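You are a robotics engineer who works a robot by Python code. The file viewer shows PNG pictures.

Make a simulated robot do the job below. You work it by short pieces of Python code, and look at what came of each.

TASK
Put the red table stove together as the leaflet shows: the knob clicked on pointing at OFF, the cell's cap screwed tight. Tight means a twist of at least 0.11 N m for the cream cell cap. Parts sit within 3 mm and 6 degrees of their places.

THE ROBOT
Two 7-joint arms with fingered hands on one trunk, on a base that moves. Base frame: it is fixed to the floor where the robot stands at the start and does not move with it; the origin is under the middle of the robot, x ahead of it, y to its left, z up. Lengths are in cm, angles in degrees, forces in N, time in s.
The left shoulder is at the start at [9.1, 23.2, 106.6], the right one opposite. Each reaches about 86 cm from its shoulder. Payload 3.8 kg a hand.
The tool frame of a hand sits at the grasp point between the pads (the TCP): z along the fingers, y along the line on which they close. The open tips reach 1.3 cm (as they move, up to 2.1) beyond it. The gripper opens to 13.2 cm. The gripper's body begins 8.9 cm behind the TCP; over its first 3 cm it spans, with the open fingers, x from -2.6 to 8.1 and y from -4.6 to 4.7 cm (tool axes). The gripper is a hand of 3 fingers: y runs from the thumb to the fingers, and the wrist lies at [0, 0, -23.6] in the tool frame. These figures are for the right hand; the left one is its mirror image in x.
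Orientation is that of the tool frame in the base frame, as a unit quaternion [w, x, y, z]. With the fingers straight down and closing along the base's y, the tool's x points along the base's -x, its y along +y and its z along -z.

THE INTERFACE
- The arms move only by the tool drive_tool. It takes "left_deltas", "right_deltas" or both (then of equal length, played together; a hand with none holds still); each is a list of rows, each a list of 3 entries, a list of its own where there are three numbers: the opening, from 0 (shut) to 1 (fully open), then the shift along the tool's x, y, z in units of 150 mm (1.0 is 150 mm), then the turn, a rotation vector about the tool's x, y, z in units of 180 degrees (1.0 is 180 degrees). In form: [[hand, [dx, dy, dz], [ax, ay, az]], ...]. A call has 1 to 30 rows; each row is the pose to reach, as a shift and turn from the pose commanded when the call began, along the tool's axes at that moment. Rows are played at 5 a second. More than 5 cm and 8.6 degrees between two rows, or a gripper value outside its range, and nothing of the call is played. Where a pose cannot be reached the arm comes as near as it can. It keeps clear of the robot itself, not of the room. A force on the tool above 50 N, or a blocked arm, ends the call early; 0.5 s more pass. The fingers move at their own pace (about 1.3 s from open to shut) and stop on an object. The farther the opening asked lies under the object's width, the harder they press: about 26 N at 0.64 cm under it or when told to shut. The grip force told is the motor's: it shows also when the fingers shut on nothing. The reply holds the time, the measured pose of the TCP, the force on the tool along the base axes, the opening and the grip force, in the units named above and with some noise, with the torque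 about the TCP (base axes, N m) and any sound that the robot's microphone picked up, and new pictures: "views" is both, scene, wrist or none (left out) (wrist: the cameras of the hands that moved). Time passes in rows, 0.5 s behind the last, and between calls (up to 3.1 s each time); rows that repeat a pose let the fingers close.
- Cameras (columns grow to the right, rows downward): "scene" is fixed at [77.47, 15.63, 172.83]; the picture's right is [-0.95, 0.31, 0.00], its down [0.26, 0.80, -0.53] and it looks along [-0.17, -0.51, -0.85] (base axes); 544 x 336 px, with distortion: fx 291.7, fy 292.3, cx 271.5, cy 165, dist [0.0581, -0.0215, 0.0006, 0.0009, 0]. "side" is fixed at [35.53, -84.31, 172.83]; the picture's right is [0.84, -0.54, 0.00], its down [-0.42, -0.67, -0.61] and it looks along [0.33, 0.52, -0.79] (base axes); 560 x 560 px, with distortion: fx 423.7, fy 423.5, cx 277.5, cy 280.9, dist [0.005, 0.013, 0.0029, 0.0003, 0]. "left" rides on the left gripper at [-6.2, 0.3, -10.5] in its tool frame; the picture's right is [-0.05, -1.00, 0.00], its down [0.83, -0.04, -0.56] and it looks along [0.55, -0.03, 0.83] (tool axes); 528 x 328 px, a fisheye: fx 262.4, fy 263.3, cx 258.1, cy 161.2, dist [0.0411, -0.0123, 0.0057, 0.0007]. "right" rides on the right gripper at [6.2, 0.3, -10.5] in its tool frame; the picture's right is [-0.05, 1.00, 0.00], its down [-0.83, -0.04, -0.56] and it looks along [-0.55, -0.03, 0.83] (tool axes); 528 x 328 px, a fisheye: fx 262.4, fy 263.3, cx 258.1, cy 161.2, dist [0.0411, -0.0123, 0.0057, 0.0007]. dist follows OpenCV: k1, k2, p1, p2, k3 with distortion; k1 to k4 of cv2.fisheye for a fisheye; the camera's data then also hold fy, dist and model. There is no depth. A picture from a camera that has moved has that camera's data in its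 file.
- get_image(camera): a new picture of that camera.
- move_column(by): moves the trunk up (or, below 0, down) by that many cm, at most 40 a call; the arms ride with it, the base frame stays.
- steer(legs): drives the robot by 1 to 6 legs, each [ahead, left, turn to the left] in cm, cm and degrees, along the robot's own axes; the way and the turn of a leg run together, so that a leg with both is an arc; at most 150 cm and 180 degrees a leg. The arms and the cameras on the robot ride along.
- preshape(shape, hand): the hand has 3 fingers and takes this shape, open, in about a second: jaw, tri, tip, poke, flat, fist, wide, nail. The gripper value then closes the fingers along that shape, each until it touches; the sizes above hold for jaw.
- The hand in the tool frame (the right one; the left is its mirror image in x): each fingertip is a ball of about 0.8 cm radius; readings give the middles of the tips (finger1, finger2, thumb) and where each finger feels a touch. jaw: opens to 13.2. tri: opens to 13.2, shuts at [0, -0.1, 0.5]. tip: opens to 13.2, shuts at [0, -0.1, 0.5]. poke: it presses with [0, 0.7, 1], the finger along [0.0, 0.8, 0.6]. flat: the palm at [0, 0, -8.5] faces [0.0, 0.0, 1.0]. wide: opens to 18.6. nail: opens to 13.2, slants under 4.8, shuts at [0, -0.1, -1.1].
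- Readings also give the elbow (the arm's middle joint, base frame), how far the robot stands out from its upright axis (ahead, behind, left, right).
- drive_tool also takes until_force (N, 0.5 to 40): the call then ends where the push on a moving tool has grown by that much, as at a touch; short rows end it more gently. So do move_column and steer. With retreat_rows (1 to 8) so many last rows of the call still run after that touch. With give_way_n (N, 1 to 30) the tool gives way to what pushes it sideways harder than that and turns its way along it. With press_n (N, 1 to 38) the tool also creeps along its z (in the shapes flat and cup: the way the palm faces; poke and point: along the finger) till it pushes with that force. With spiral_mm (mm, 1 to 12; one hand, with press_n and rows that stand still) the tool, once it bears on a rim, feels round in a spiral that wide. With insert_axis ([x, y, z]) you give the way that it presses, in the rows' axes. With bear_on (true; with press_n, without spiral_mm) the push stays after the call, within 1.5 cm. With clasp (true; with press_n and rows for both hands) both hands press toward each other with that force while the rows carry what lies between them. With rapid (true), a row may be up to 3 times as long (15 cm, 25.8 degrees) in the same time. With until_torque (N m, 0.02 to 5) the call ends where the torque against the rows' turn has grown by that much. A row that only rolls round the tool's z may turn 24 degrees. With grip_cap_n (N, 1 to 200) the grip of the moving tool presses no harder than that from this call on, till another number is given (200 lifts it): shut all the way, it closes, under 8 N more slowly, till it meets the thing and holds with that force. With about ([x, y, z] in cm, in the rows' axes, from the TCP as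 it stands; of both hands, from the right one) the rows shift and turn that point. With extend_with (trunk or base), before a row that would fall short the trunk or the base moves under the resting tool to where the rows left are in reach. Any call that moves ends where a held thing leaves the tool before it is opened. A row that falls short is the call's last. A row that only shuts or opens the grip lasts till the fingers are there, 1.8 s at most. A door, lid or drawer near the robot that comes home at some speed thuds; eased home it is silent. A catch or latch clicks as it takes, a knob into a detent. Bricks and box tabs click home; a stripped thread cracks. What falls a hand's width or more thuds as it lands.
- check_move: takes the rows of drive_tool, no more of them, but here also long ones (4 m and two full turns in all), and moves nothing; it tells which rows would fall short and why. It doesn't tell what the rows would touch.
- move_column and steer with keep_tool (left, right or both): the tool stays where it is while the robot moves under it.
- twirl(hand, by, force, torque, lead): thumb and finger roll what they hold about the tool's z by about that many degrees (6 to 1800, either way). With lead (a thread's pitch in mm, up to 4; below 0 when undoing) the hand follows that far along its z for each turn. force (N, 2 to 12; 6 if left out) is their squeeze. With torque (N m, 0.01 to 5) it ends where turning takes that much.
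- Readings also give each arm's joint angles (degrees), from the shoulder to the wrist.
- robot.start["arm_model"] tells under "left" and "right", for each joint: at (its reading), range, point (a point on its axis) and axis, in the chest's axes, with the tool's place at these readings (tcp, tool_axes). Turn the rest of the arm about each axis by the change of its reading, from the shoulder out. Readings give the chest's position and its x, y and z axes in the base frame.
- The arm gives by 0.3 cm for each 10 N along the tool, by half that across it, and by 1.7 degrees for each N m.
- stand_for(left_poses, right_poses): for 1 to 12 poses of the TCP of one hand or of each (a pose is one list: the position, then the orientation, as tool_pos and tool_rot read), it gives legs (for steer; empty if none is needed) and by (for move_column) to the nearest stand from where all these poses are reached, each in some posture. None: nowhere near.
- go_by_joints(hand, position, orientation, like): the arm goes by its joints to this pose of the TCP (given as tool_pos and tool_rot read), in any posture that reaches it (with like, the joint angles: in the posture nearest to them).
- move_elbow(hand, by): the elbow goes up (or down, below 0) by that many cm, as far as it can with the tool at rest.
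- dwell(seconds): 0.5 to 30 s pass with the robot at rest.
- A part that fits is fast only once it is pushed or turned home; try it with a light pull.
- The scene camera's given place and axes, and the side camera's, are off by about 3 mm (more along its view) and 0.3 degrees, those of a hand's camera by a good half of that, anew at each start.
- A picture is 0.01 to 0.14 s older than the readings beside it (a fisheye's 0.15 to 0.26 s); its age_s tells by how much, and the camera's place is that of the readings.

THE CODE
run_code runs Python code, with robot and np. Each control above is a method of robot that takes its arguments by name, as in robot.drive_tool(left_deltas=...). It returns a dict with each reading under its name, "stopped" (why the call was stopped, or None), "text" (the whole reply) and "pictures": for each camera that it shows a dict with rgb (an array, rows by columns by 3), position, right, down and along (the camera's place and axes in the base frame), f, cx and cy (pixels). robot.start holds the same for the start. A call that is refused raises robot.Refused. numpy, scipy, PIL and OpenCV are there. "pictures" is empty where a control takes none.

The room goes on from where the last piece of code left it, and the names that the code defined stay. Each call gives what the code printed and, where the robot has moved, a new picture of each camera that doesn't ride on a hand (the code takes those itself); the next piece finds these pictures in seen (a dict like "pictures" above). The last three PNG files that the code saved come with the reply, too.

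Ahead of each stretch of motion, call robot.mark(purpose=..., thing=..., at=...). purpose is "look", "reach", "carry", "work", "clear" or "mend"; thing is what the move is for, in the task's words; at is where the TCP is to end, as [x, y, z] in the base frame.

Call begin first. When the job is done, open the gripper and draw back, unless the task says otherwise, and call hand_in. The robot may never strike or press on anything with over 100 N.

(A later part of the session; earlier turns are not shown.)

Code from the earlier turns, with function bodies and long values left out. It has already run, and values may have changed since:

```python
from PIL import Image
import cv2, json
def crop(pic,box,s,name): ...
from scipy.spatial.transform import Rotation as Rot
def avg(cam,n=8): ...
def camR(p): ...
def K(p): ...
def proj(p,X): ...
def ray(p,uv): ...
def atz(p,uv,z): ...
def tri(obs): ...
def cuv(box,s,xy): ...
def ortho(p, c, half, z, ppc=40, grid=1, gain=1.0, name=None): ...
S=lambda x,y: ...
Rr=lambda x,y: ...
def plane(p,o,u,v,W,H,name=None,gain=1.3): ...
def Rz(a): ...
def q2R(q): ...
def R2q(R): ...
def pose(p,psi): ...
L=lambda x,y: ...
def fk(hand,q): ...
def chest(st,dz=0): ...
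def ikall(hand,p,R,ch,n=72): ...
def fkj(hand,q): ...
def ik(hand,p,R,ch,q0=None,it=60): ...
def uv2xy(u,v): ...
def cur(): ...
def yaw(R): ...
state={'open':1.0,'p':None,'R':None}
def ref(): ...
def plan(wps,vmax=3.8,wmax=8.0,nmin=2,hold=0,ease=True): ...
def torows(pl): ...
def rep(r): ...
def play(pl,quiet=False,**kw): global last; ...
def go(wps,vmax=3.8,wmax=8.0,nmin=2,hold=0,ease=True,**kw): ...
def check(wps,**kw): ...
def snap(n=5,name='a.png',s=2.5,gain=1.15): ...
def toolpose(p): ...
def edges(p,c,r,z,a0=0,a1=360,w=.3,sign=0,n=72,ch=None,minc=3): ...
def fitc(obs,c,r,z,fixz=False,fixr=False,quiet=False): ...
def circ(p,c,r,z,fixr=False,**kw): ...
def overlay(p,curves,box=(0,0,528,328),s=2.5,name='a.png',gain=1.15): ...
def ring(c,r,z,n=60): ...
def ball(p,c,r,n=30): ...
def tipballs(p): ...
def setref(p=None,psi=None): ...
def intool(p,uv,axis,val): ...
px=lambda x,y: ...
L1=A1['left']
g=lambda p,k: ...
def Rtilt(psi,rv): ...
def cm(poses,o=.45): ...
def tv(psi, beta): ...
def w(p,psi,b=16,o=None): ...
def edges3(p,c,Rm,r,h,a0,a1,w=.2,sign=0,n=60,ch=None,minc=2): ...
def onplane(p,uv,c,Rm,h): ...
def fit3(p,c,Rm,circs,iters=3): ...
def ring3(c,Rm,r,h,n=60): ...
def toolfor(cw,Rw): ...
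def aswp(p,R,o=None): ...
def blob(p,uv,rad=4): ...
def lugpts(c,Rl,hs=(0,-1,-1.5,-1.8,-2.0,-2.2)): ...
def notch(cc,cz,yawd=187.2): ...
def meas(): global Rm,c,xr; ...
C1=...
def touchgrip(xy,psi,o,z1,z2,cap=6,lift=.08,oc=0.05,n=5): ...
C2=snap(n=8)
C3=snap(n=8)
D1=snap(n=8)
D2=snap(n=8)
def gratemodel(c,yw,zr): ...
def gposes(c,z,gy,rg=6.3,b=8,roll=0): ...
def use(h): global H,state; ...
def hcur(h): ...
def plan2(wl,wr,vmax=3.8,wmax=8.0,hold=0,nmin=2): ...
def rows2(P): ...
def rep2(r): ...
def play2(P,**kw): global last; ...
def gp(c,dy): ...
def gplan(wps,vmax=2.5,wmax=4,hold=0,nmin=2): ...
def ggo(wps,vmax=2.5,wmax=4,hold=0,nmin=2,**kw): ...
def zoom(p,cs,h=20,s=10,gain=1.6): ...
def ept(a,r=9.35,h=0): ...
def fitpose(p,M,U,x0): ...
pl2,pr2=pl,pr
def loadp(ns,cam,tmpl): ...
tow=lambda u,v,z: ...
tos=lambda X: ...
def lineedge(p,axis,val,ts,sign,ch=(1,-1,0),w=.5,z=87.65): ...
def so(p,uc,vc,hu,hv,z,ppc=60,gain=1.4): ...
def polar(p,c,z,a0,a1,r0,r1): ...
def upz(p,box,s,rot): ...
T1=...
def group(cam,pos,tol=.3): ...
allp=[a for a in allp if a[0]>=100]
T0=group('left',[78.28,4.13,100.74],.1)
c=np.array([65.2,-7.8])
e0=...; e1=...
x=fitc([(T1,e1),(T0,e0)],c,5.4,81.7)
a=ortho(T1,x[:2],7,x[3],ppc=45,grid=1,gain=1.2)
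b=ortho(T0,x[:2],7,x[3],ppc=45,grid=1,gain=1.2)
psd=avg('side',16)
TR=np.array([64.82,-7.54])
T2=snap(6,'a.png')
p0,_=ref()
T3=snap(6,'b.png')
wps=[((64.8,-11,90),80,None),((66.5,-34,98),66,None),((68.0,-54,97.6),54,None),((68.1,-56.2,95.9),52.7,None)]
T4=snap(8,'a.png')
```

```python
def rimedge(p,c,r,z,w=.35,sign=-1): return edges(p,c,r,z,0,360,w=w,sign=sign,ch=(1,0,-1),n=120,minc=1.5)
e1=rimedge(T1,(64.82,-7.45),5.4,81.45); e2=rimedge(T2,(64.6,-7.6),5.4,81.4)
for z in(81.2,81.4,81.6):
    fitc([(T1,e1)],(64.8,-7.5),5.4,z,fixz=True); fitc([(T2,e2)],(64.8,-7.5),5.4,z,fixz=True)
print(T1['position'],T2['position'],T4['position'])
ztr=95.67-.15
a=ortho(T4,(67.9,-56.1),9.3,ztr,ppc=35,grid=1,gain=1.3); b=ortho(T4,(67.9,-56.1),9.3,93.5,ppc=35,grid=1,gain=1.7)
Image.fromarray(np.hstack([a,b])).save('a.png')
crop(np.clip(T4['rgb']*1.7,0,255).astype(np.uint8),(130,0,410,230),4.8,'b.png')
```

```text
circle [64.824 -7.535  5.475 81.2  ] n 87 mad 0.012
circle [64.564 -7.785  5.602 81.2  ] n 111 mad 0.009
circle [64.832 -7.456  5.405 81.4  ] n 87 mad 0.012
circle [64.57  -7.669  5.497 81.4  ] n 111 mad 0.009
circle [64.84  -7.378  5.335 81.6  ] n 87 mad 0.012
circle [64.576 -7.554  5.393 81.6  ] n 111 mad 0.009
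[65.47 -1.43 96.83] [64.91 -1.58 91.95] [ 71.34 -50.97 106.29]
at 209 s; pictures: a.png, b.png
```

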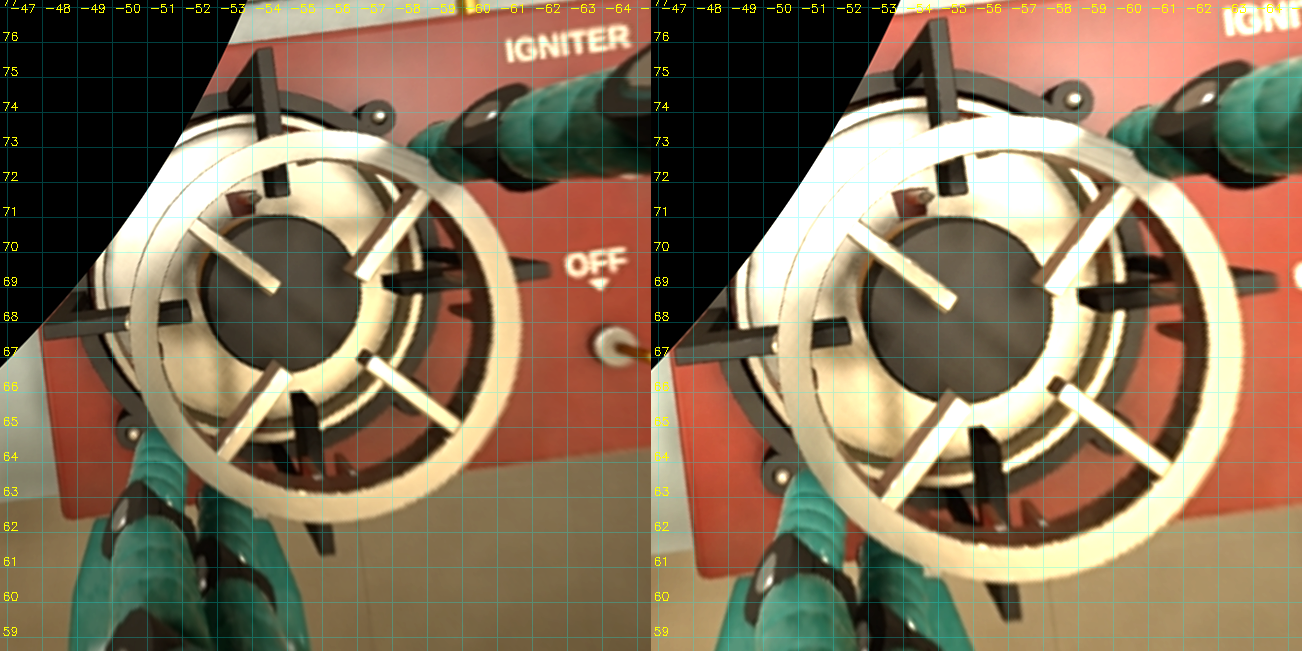

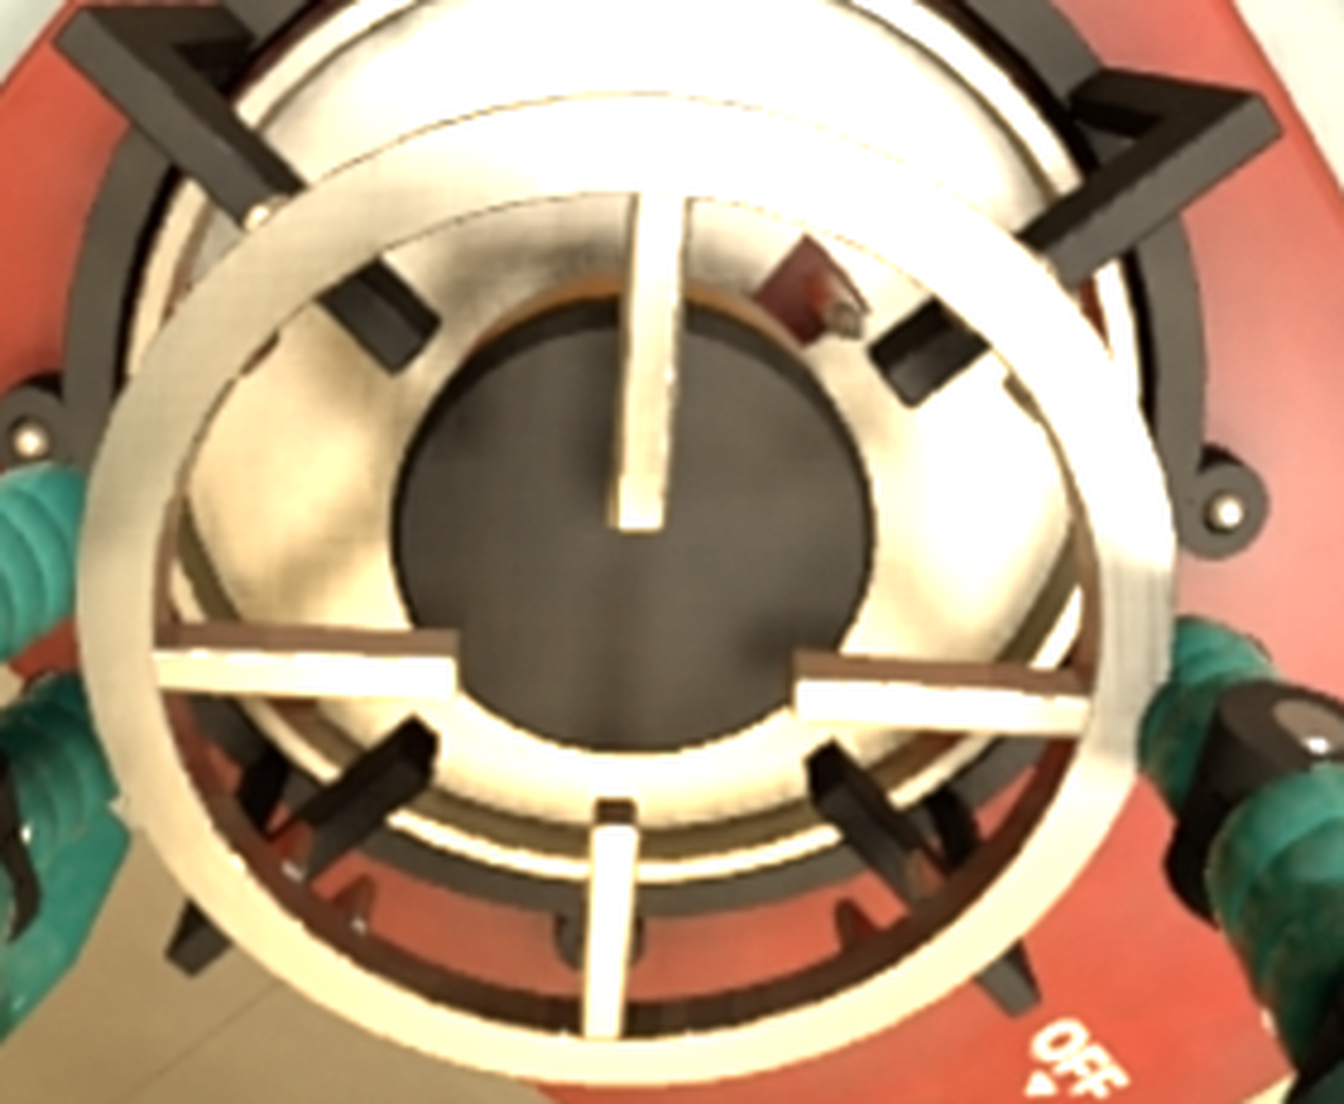

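```python
q_=lambda x,y:cuv((130,0),4.8,(x,y))
M=np.array([[0,8.72,0],[8.72,0,0],[-8.72,0,0],[0,-8.72,0],[0,3.72,0],[3.72,0,0]])
U=np.array([q_(70,26),q_(1269,111),q_(178,966),q_(1028,1008),q_(408,359),q_(901,392)])
xb=fitpose(T4,M,U,[68.1,-56.2,93.5,0,0,7.3])
ri,ro=1.62,4.62
M=np.array([[ri,0,0],[0,ri,0],[0,-ri,0],[-ri,0,0],[ro,0,0],[0,ro,0],[0,-ro,0],[-ro,0,0]])
U=np.array([q_(641,530),q_(457,680),q_(797,698),q_(615,825),q_(663,194),q_(155,667),q_(1088,716),q_(603,1036)])
xt=fitpose(T4,M,U,[67.9,-56.1,95.8,0,0,52.3])
Rt=Rot.from_rotvec([xt[3],xt[4],0],degrees=True).as_matrix()@Rz(xt[5])
overlay(T4,[ring3(xt[:3],Rt,5.4,0,90),ring3(xt[:3],Rt,4.62,-.55,90),np.array([xt[:3]+Rt@Rz(45+90*k)@[r_,s_*.55,h_] for k in range(4) for s_ in(-1,1) for r_ in(4.65,5.35) for h_ in(-1.4,)])],box=(130,0,410,230),s=4.8,name='a.png',gain=1.3);
```

```text
[ 6.803e+01 -5.614e+01  9.335e+01 -1.600e-01  8.000e-02  7.220e+00] [-0.3  0.2 -0.1  0.9  0.7  0.2 -0.2  0.2 -0.5 -0.7  0.4 -0.7]
[ 68.03 -55.91  95.86   0.16   0.13  52.33] [-0.4  0.2  0.2  0.1 -0.3  0.1  0.5  0.4  0.2 -0.8  0.4  0.1 -0.3  0.1
 -0.2 -0.3]
at 209 s; pictures: a.png
```

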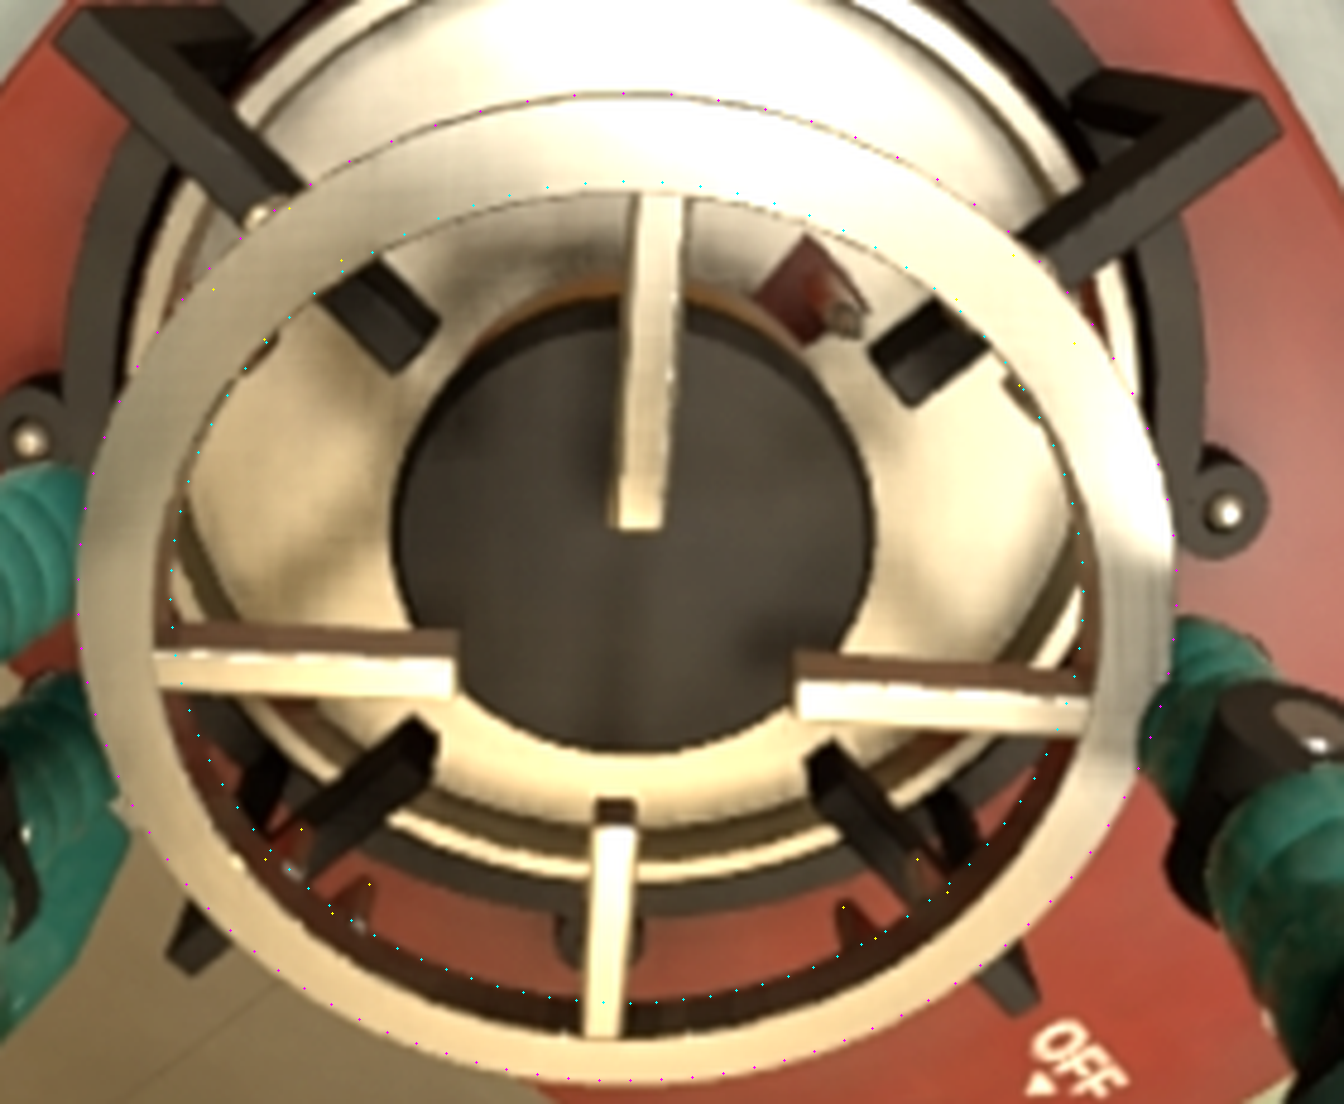

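```python
p0,R_=ref(); t=p0+[.02,-.20,0]
pl_=[(t-[0,0,dz],R_,state['open']) for dz in(.3,.6,.85,1.1,1.3,1.5,1.65,1.8,1.92,2.04,2.16,2.28)]
r=play(pl_,until_force=2.5)
T5=snap(8,'a.png')
```

```text
t 212.2 pos [ 67.83 -56.23  93.76] psi 52.7 tilt [0.2 0.2] F [-0.3, 0.0, 0.5] T [-0.01, -0.07, 0.0] w 9.94 grip 6.4 stopped stopped in row 12 (left hand): the force on the tool changed by as much as was asked; the commanded pose now lies on the row's line, as far along as the tool got
   tips [[-1.19, 5.74, 0.44], [1.15, 5.57, 0.55], [0.01, -6.22, 0.41]] q [126.3, 43.0, -70.2, 94.9, -77.2, 97.7, 44.1]
   | left_touch: [[-1.07, 5.14, 0.5], [1.13, 5.16, 0.47], [-0.08, -5.5, 0.25]]
   | left joints allow a turn about the tool's z of: [210.0, -130.0]
   | stops so far: 1
   | stopped in row 12 (left hand): the force on the tool changed by as much as was asked; the commanded pose now lies on the row's line, as far along as the tool got
at 212 s; pictures: scene, side, a.png
```

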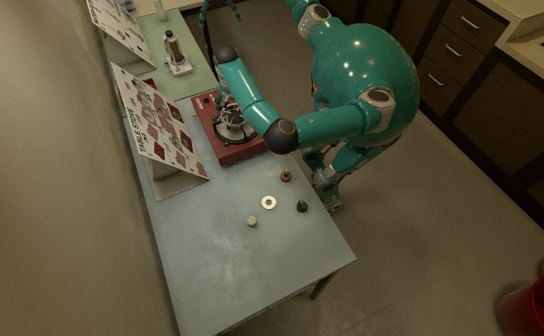

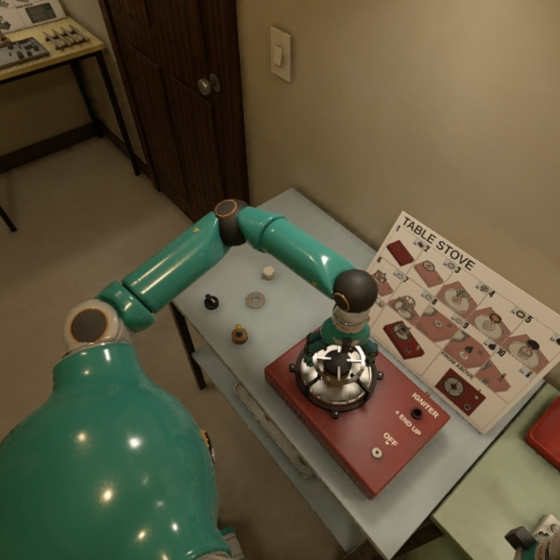

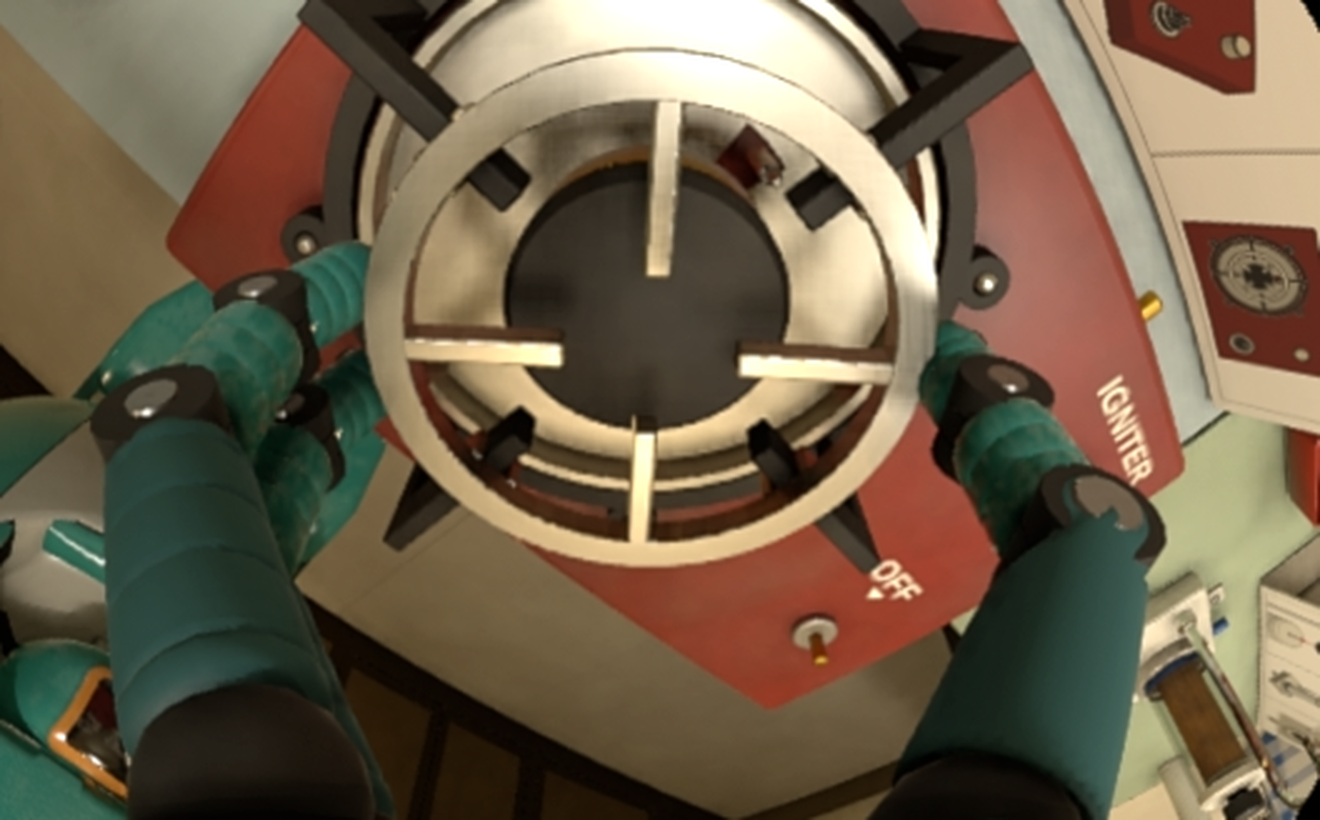

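```python
A=np.hstack([zoom(T1,[px(672,652)],h=32,s=10,gain=1.3),zoom(T2,[px(700,756)],h=32,s=10,gain=1.3)])
B=np.hstack([zoom(D1,[proj(D1,np.array([65.4,-25.7,80.2]))],h=53,s=6,gain=1.6)[:636,:636],zoom(D2,[proj(D2,np.array([65.4,-25.7,80.2]))],h=53,s=6,gain=1.6)[:636,:636]])
B=cv2.resize(B,(1280,640))
Image.fromarray(np.vstack([A,B])).save('a.png')
kc=np.array([55.1,-20.3,81.0])
A=np.hstack([zoom(T1,[proj(T1,kc)],h=32,s=10,gain=2.5),zoom(T3,[proj(T3,kc)],h=32,s=10,gain=2.5)])
B=np.hstack([cv2.resize(zoom(p,[proj(p,kc)],h=50,s=8,gain=2.8),(640,640)) for p in (C1,C2)])
Image.fromarray(np.vstack([A,B])).save('b.png')
A=np.hstack([zoom(T5,[px(815,640)],h=16,s=20,gain=1.3),zoom(pl2,[px(499,635)],h=16,s=20,gain=1.5)])
B=np.hstack([zoom(p,[proj(p,np.array([64.4,-73.9,88.3]))],h=16,s=20,gain=1.6) for p in (L1,C3)])
Image.fromarray(np.vstack([A,B])).save('c.png')
```

```text
at 212 s; pictures: a.png, b.png, c.png
```

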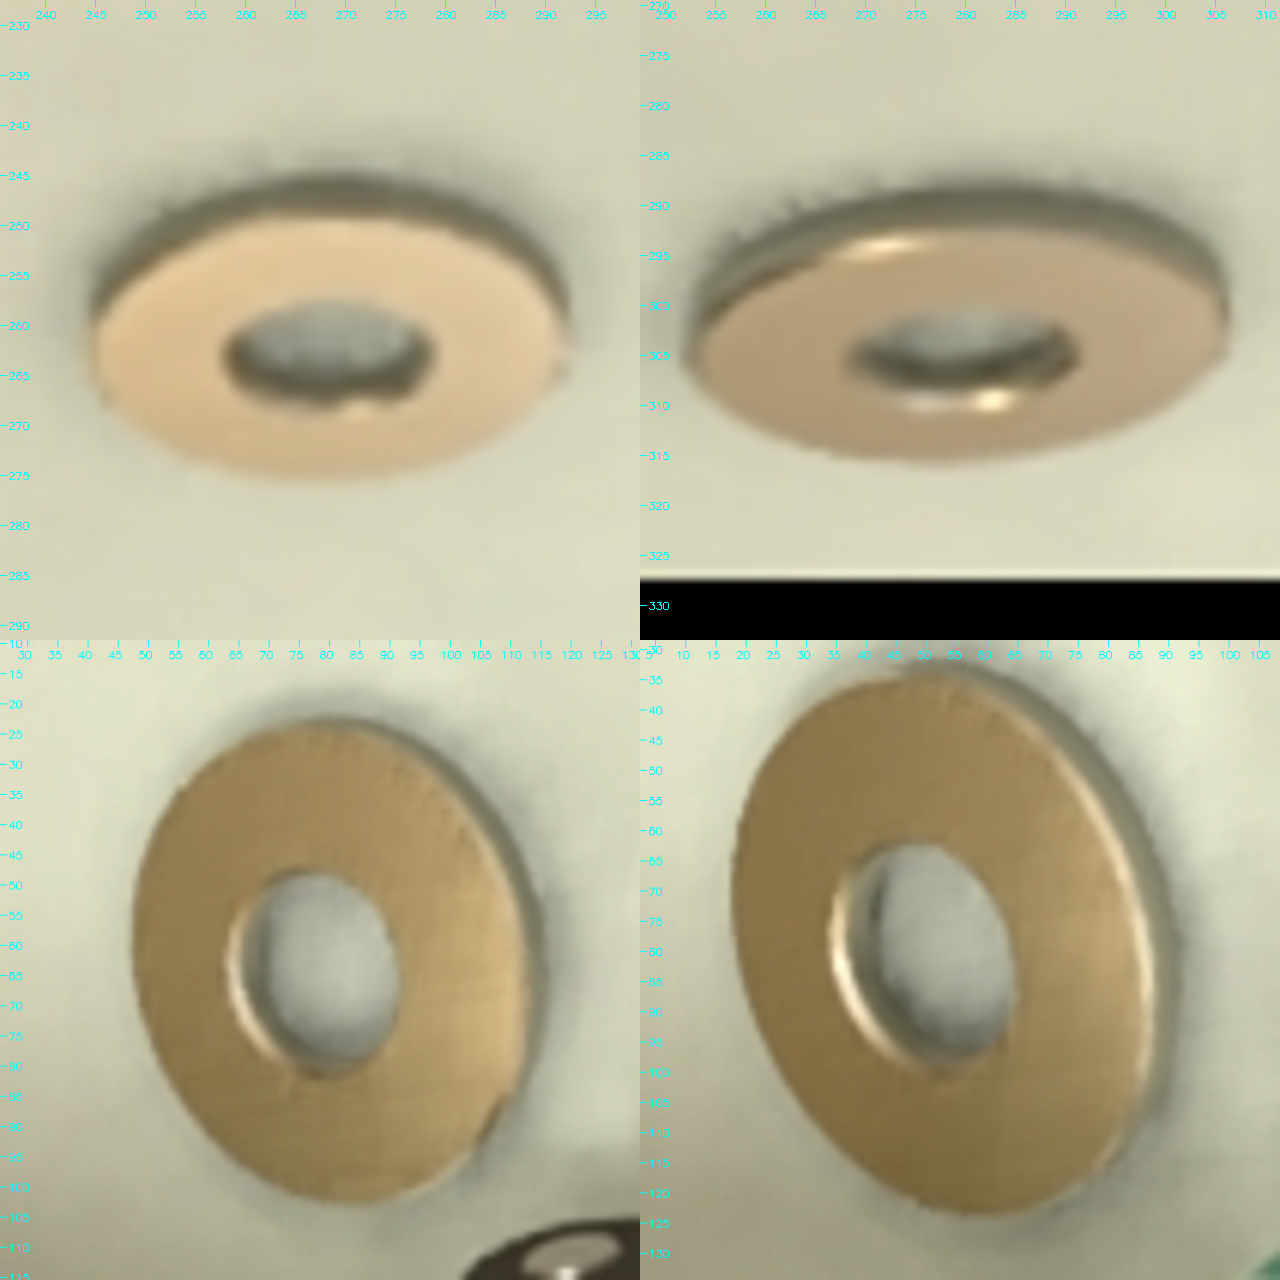

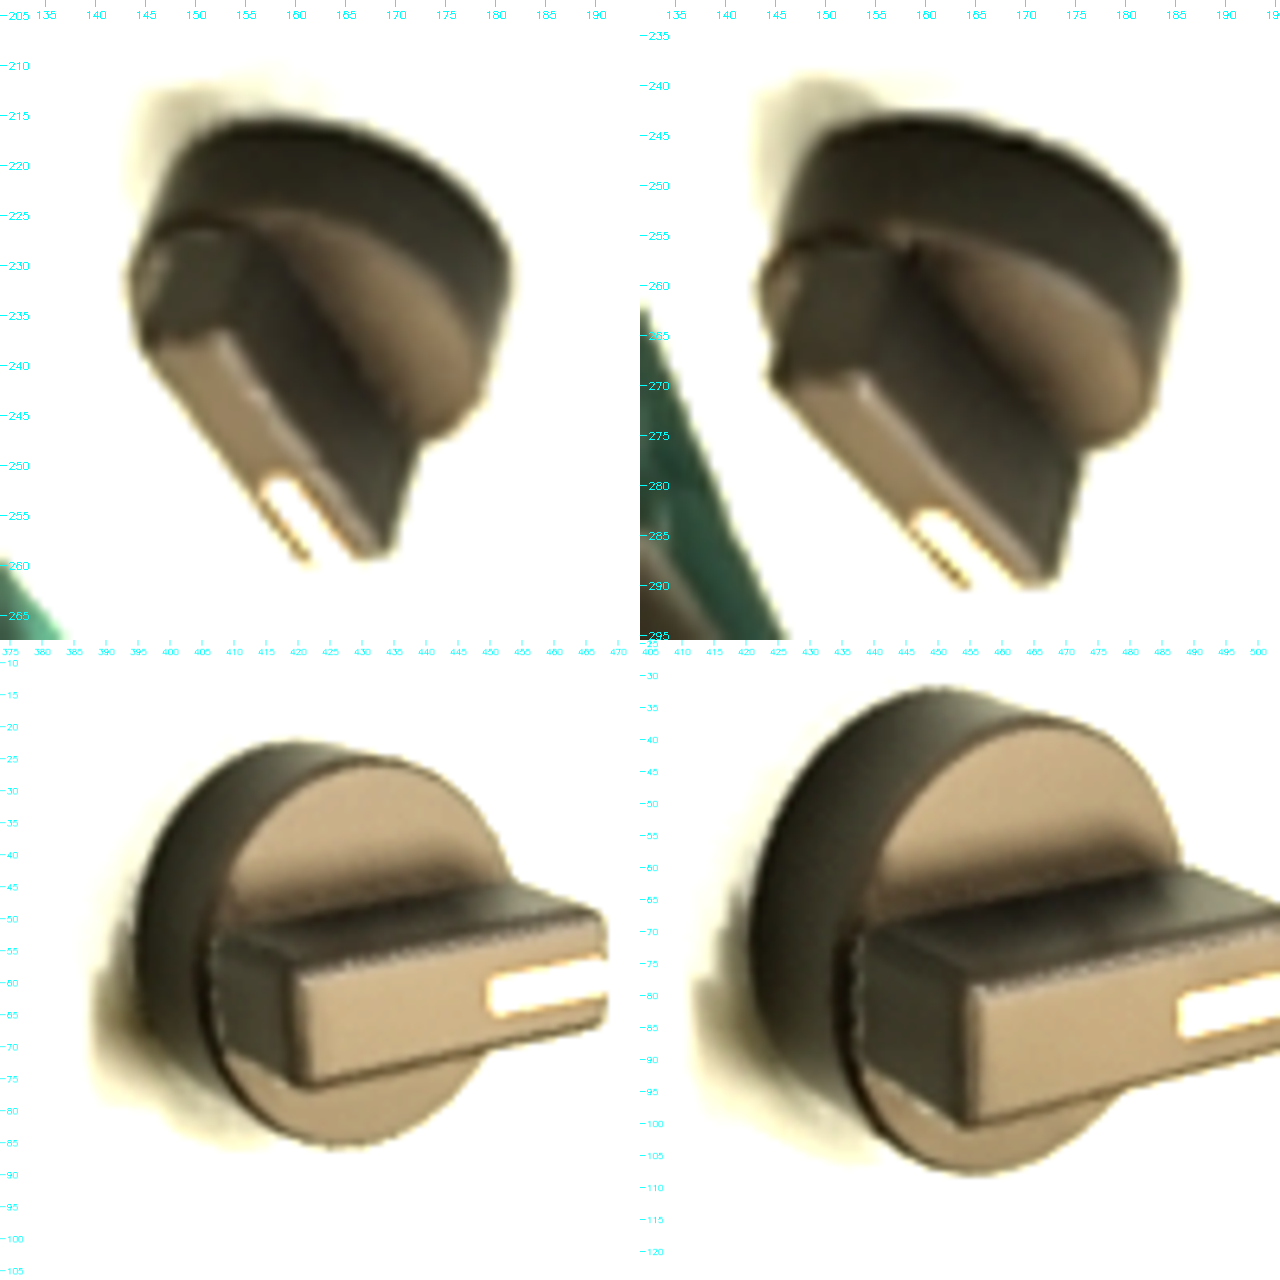

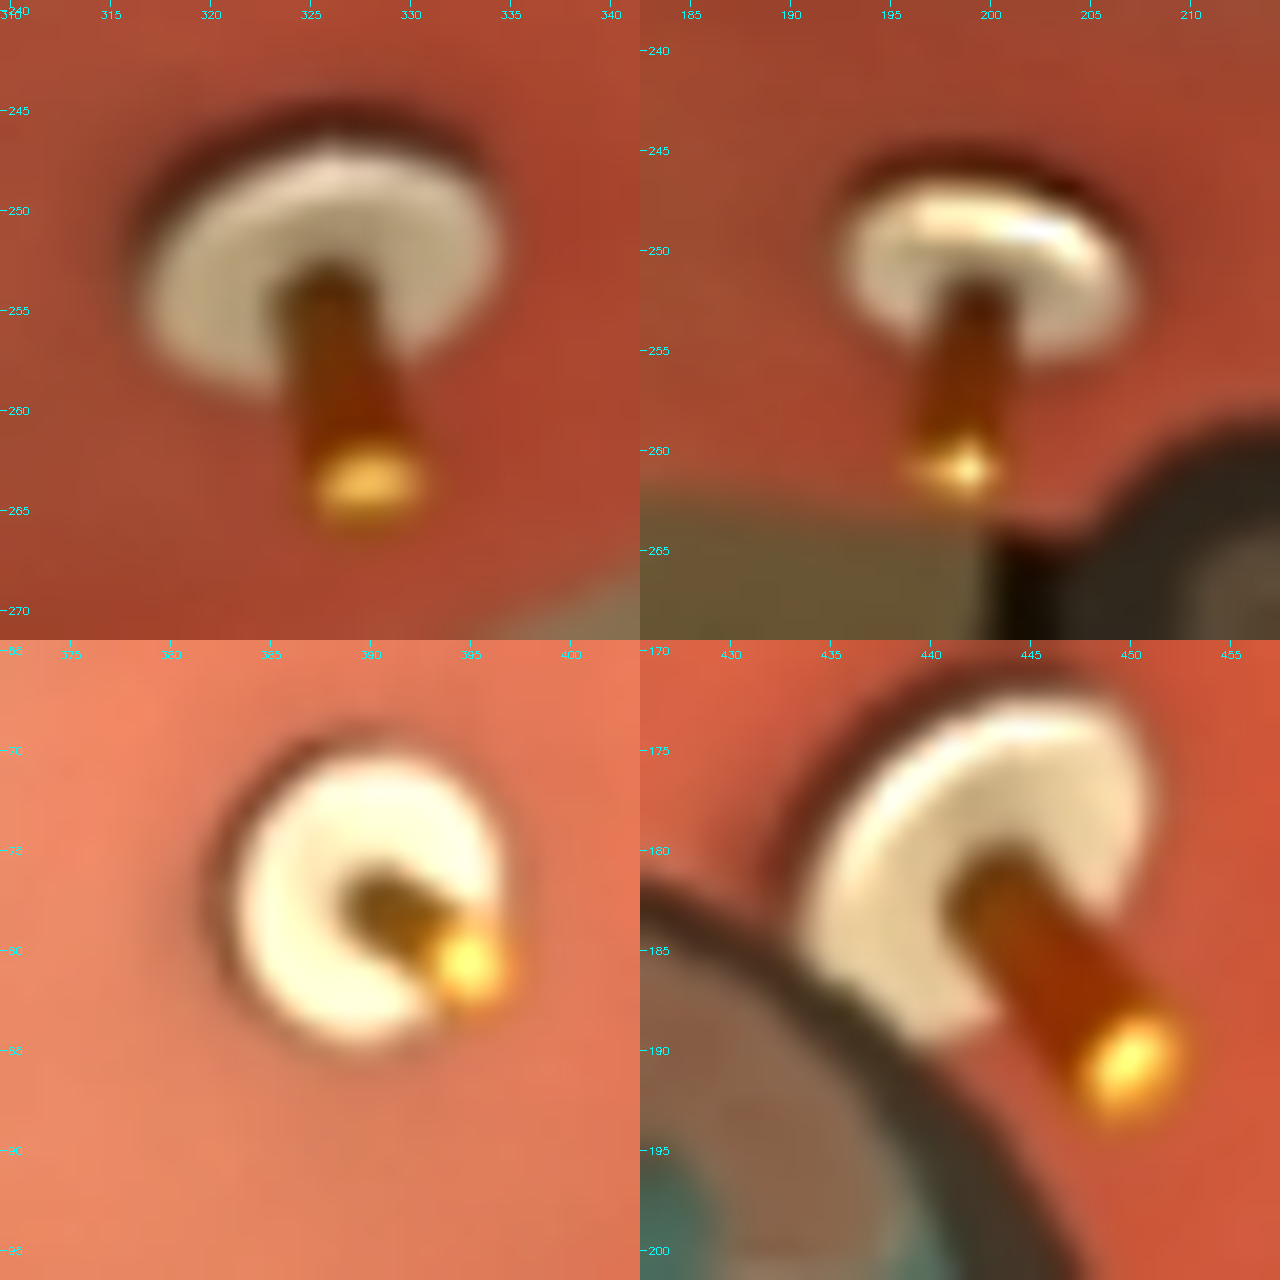

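```python
p0,R_=cur()
robot.mark(purpose='clear',thing='small steel ring (trivet)',at=[float(v) for v in p0+[0,0,3.5]])
last=robot.preshape(shape='nail',hand='left'); state['open']=1.0; rep(last)
T6=snap(6,'a.png')
state['p'],state['R']=cur()
WA=np.array([65.3,-25.8])
robot.mark(purpose='reach',thing='bezel washer',at=[WA[0],WA[1],80.0])
r=go([(p0+[0,.2,3.2],52,1.0),((66.6,-42,97.5),47,.8),((65.5,-28,90),41,.56),((WA[0],WA[1],83.2),40,.5)],hold=2)
V1=snap(8,'b.png')
```

```text
t 213.1 pos [ 67.83 -56.23  93.74] psi 52.7 tilt [0.2 0.2] F [0.3, -0.6, -0.3] T [0.0, 0.0, 0.0] w 13.08 grip 0.0 stopped None
   tips [[-1.18, 7.35, 0.49], [1.11, 7.33, 0.58], [0.04, -7.55, 0.4]] q [126.3, 43.0, -70.2, 94.9, -77.1, 97.7, 44.1]
   | stops so far: 1
t 216.6 pos [ 65.5  -25.61  83.23] psi 39.9 tilt [-0.1 -0.1] F [0.3, -1.1, -0.2] T [0.02, -0.02, 0.0] w 6.83 grip 5.6 stopped None
   tips [[-1.19, 4.01, 0.18], [1.24, 3.94, 0.26], [-0.01, -4.13, 0.19]] q [99.0, 92.7, -68.1, 118.9, -83.0, 83.4, 0.6]
   | left_mean force: [-0.02, -0.08, -0.4]
   | left joints allow a turn about the tool's z of: [170.0, -170.0]
   | stops so far: 1
at 217 s; pictures: scene, side, a.png, b.png
```

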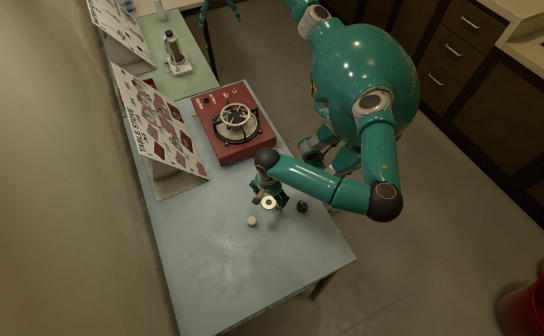

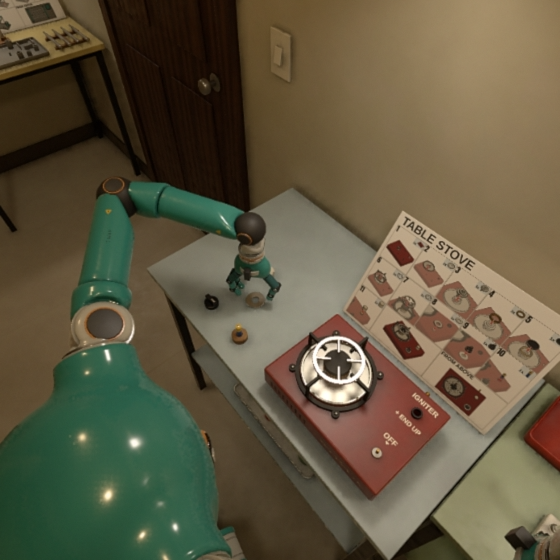

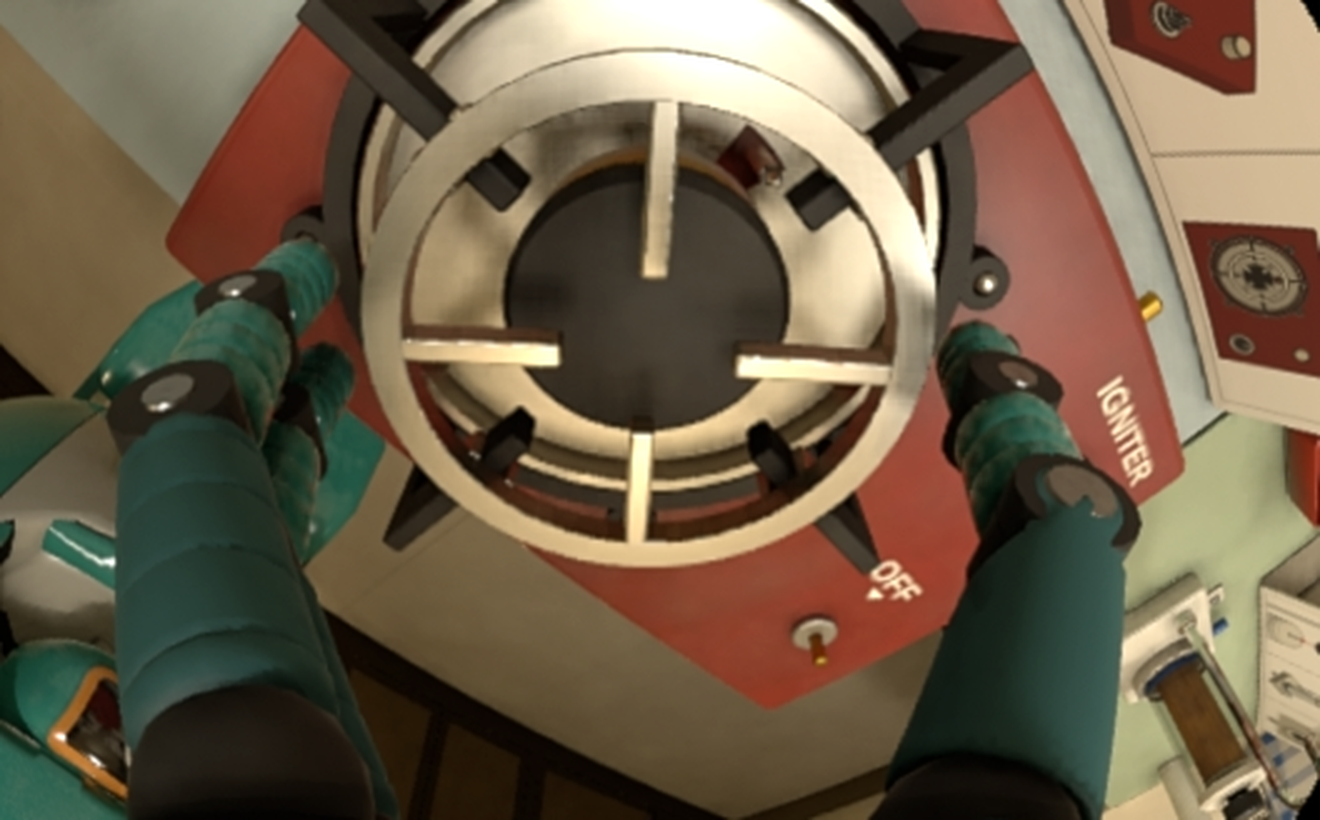

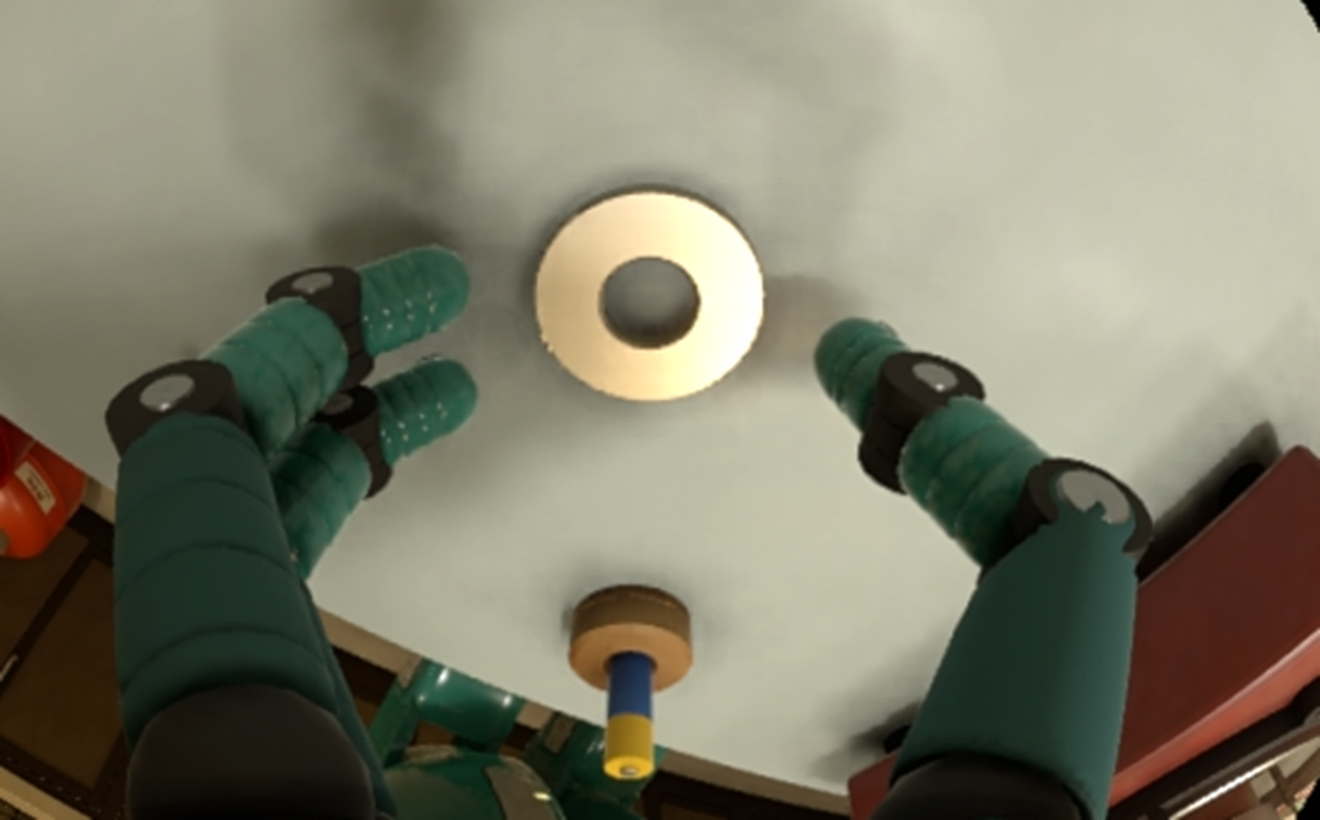

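```python
e=edges(V1,(65.4,-25.7),2.6,80.45,0,360,w=.45,sign=-1,ch=(1,0,-1),n=90); xw=fitc([(V1,e)],(65.4,-25.7),2.6,80.45,fixz=True)
e=edges(V1,xw[:2],1.05,80.45,0,360,w=.3,sign=1,ch=(1,0,0),n=60); fitc([(V1,e)],xw[:2],1.05,80.45,fixz=True)
state['p'],state['R']=cur()
yv=np.array([np.cos(np.radians(130)),np.sin(np.radians(130))])
c=xw[:2]-.03*yv
r=go([((c[0],c[1],81.6),40,.46)],vmax=.9,until_force=3)
if not r['stopped']:
    r=go([((c[0],c[1],80.3),40,.46)],vmax=.2,ease=False,until_force=2)
V2=snap(6,'a.png')
```

```text
circle [ 65.48  -25.656   2.592  80.45 ] n 80 mad 0.013
circle [ 65.451 -25.636   1.132  80.45 ] n 60 mad 0.005
t 217.9 pos [ 65.56 -25.91  81.62] psi 39.9 tilt [-0.1 -0.1] F [-0.3, 0.2, 0.0] T [0.02, 0.02, 0.02] w 6.35 grip 6.2 stopped None
   tips [[-1.22, 3.63, -0.02], [1.17, 3.65, -0.04], [0.07, -3.61, -0.1]] q [97.3, 91.6, -68.9, 119.0, -84.9, 81.7, 1.3]
   | left joints allow a turn about the tool's z of: [170.0, -170.0]
   | stops so far: 1
t 219.8 pos [ 65.61 -25.9   80.81] psi 39.9 tilt [-0.1 -0.1] F [0.2, 0.3, -0.3] T [-0.01, -0.02, 0.03] w 6.08 grip 0.0 stopped stopped in row 7 (left hand): the force on the tool changed by as much as was asked; the commanded pose now lies on the row's line, as far along as the tool got
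   tips [[-1.18, 3.79, -0.15], [1.17, 3.82, -0.3], [0.04, -3.87, -0.21]] q [96.3, 91.3, -69.2, 119.0, -85.9, 80.7, 1.5]
   | left joints allow a turn about the tool's z of: [170.0, -170.0]
   | stops so far: 1
   | stopped in row 7 (left hand): the force on the tool changed by as much as was asked; the commanded pose now lies on the row's line, as far along as the tool got
at 220 s; pictures: scene, side, a.png
```

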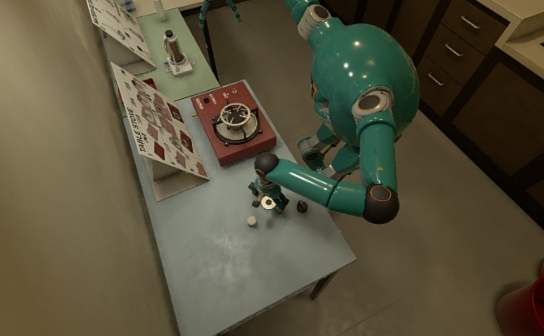

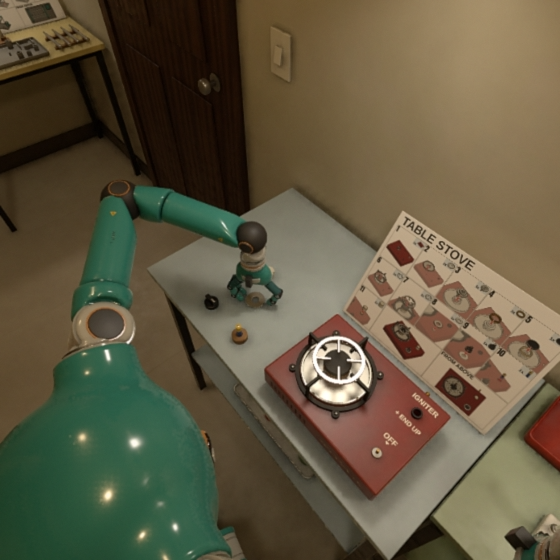

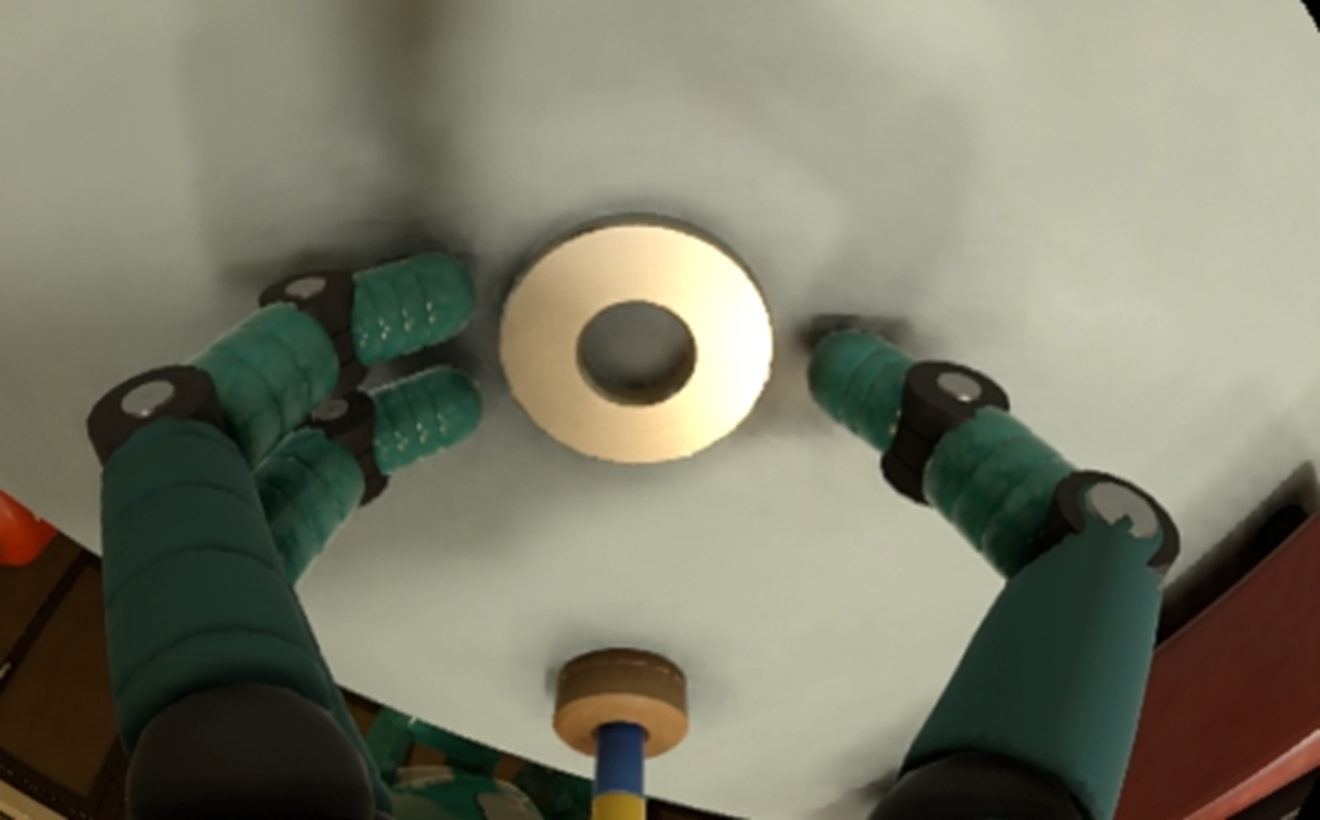

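```python
e=edges(V2,(65.5,-25.7),1.13,80.45,0,360,w=.3,sign=1,ch=(1,0,0),n=60); xw=fitc([(V2,e)],(65.5,-25.7),1.13,80.45,fixz=True)
p0,R_=cur(); state['p'],state['R']=p0,R_
print('washer in tool',R_.T@(np.r_[xw[:2],80.45]-p0))
c=xw[:2]+.05*yv
at_=lambda dz:np.r_[c,p0[2]-dz]
o1,o2=5.5/13.2,5.0/13.2
pl_=[(p0,R_,o1),(at_(.3),R_,o1),(at_(.3),R_,o2)]+[(at_(d),R_,o2) for d in(.5,.62,.74,.86,.98,1.1)]
r=play(pl_,until_force=2,grip_cap_n=12)
V3=snap(6,'a.png')
```

```text
circle [ 65.401 -25.75    1.152  80.45 ] n 60 mad 0.005
washer in tool [0.06433637 0.25012353 0.35928346]
t 222.9 pos [ 65.27 -25.87  79.9 ] psi 39.9 tilt [ 0.  -0.1] F [0.2, -0.1, 0.2] T [0.0, 0.0, -0.02] w 5.02 grip 0.1 stopped stopped in row 9 (left hand): the force on the tool changed by as much as was asked; the commanded pose now lies on the row's line, as far along as the tool got
   tips [[-1.21, 3.32, -0.84], [1.16, 3.28, -0.89], [-0.02, -3.38, -0.99]] q [95.2, 91.3, -69.5, 119.4, -86.8, 79.7, 1.7]
   | left_touch: [-, [1.19, 2.88, -0.09], -]
   | left joints allow a turn about the tool's z of: [170.0, -170.0]
   | stops so far: 1
   | stopped in row 9 (left hand): the force on the tool changed by as much as was asked; the commanded pose now lies on the row's line, as far along as the tool got
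at 223 s; pictures: scene, side, a.png
```

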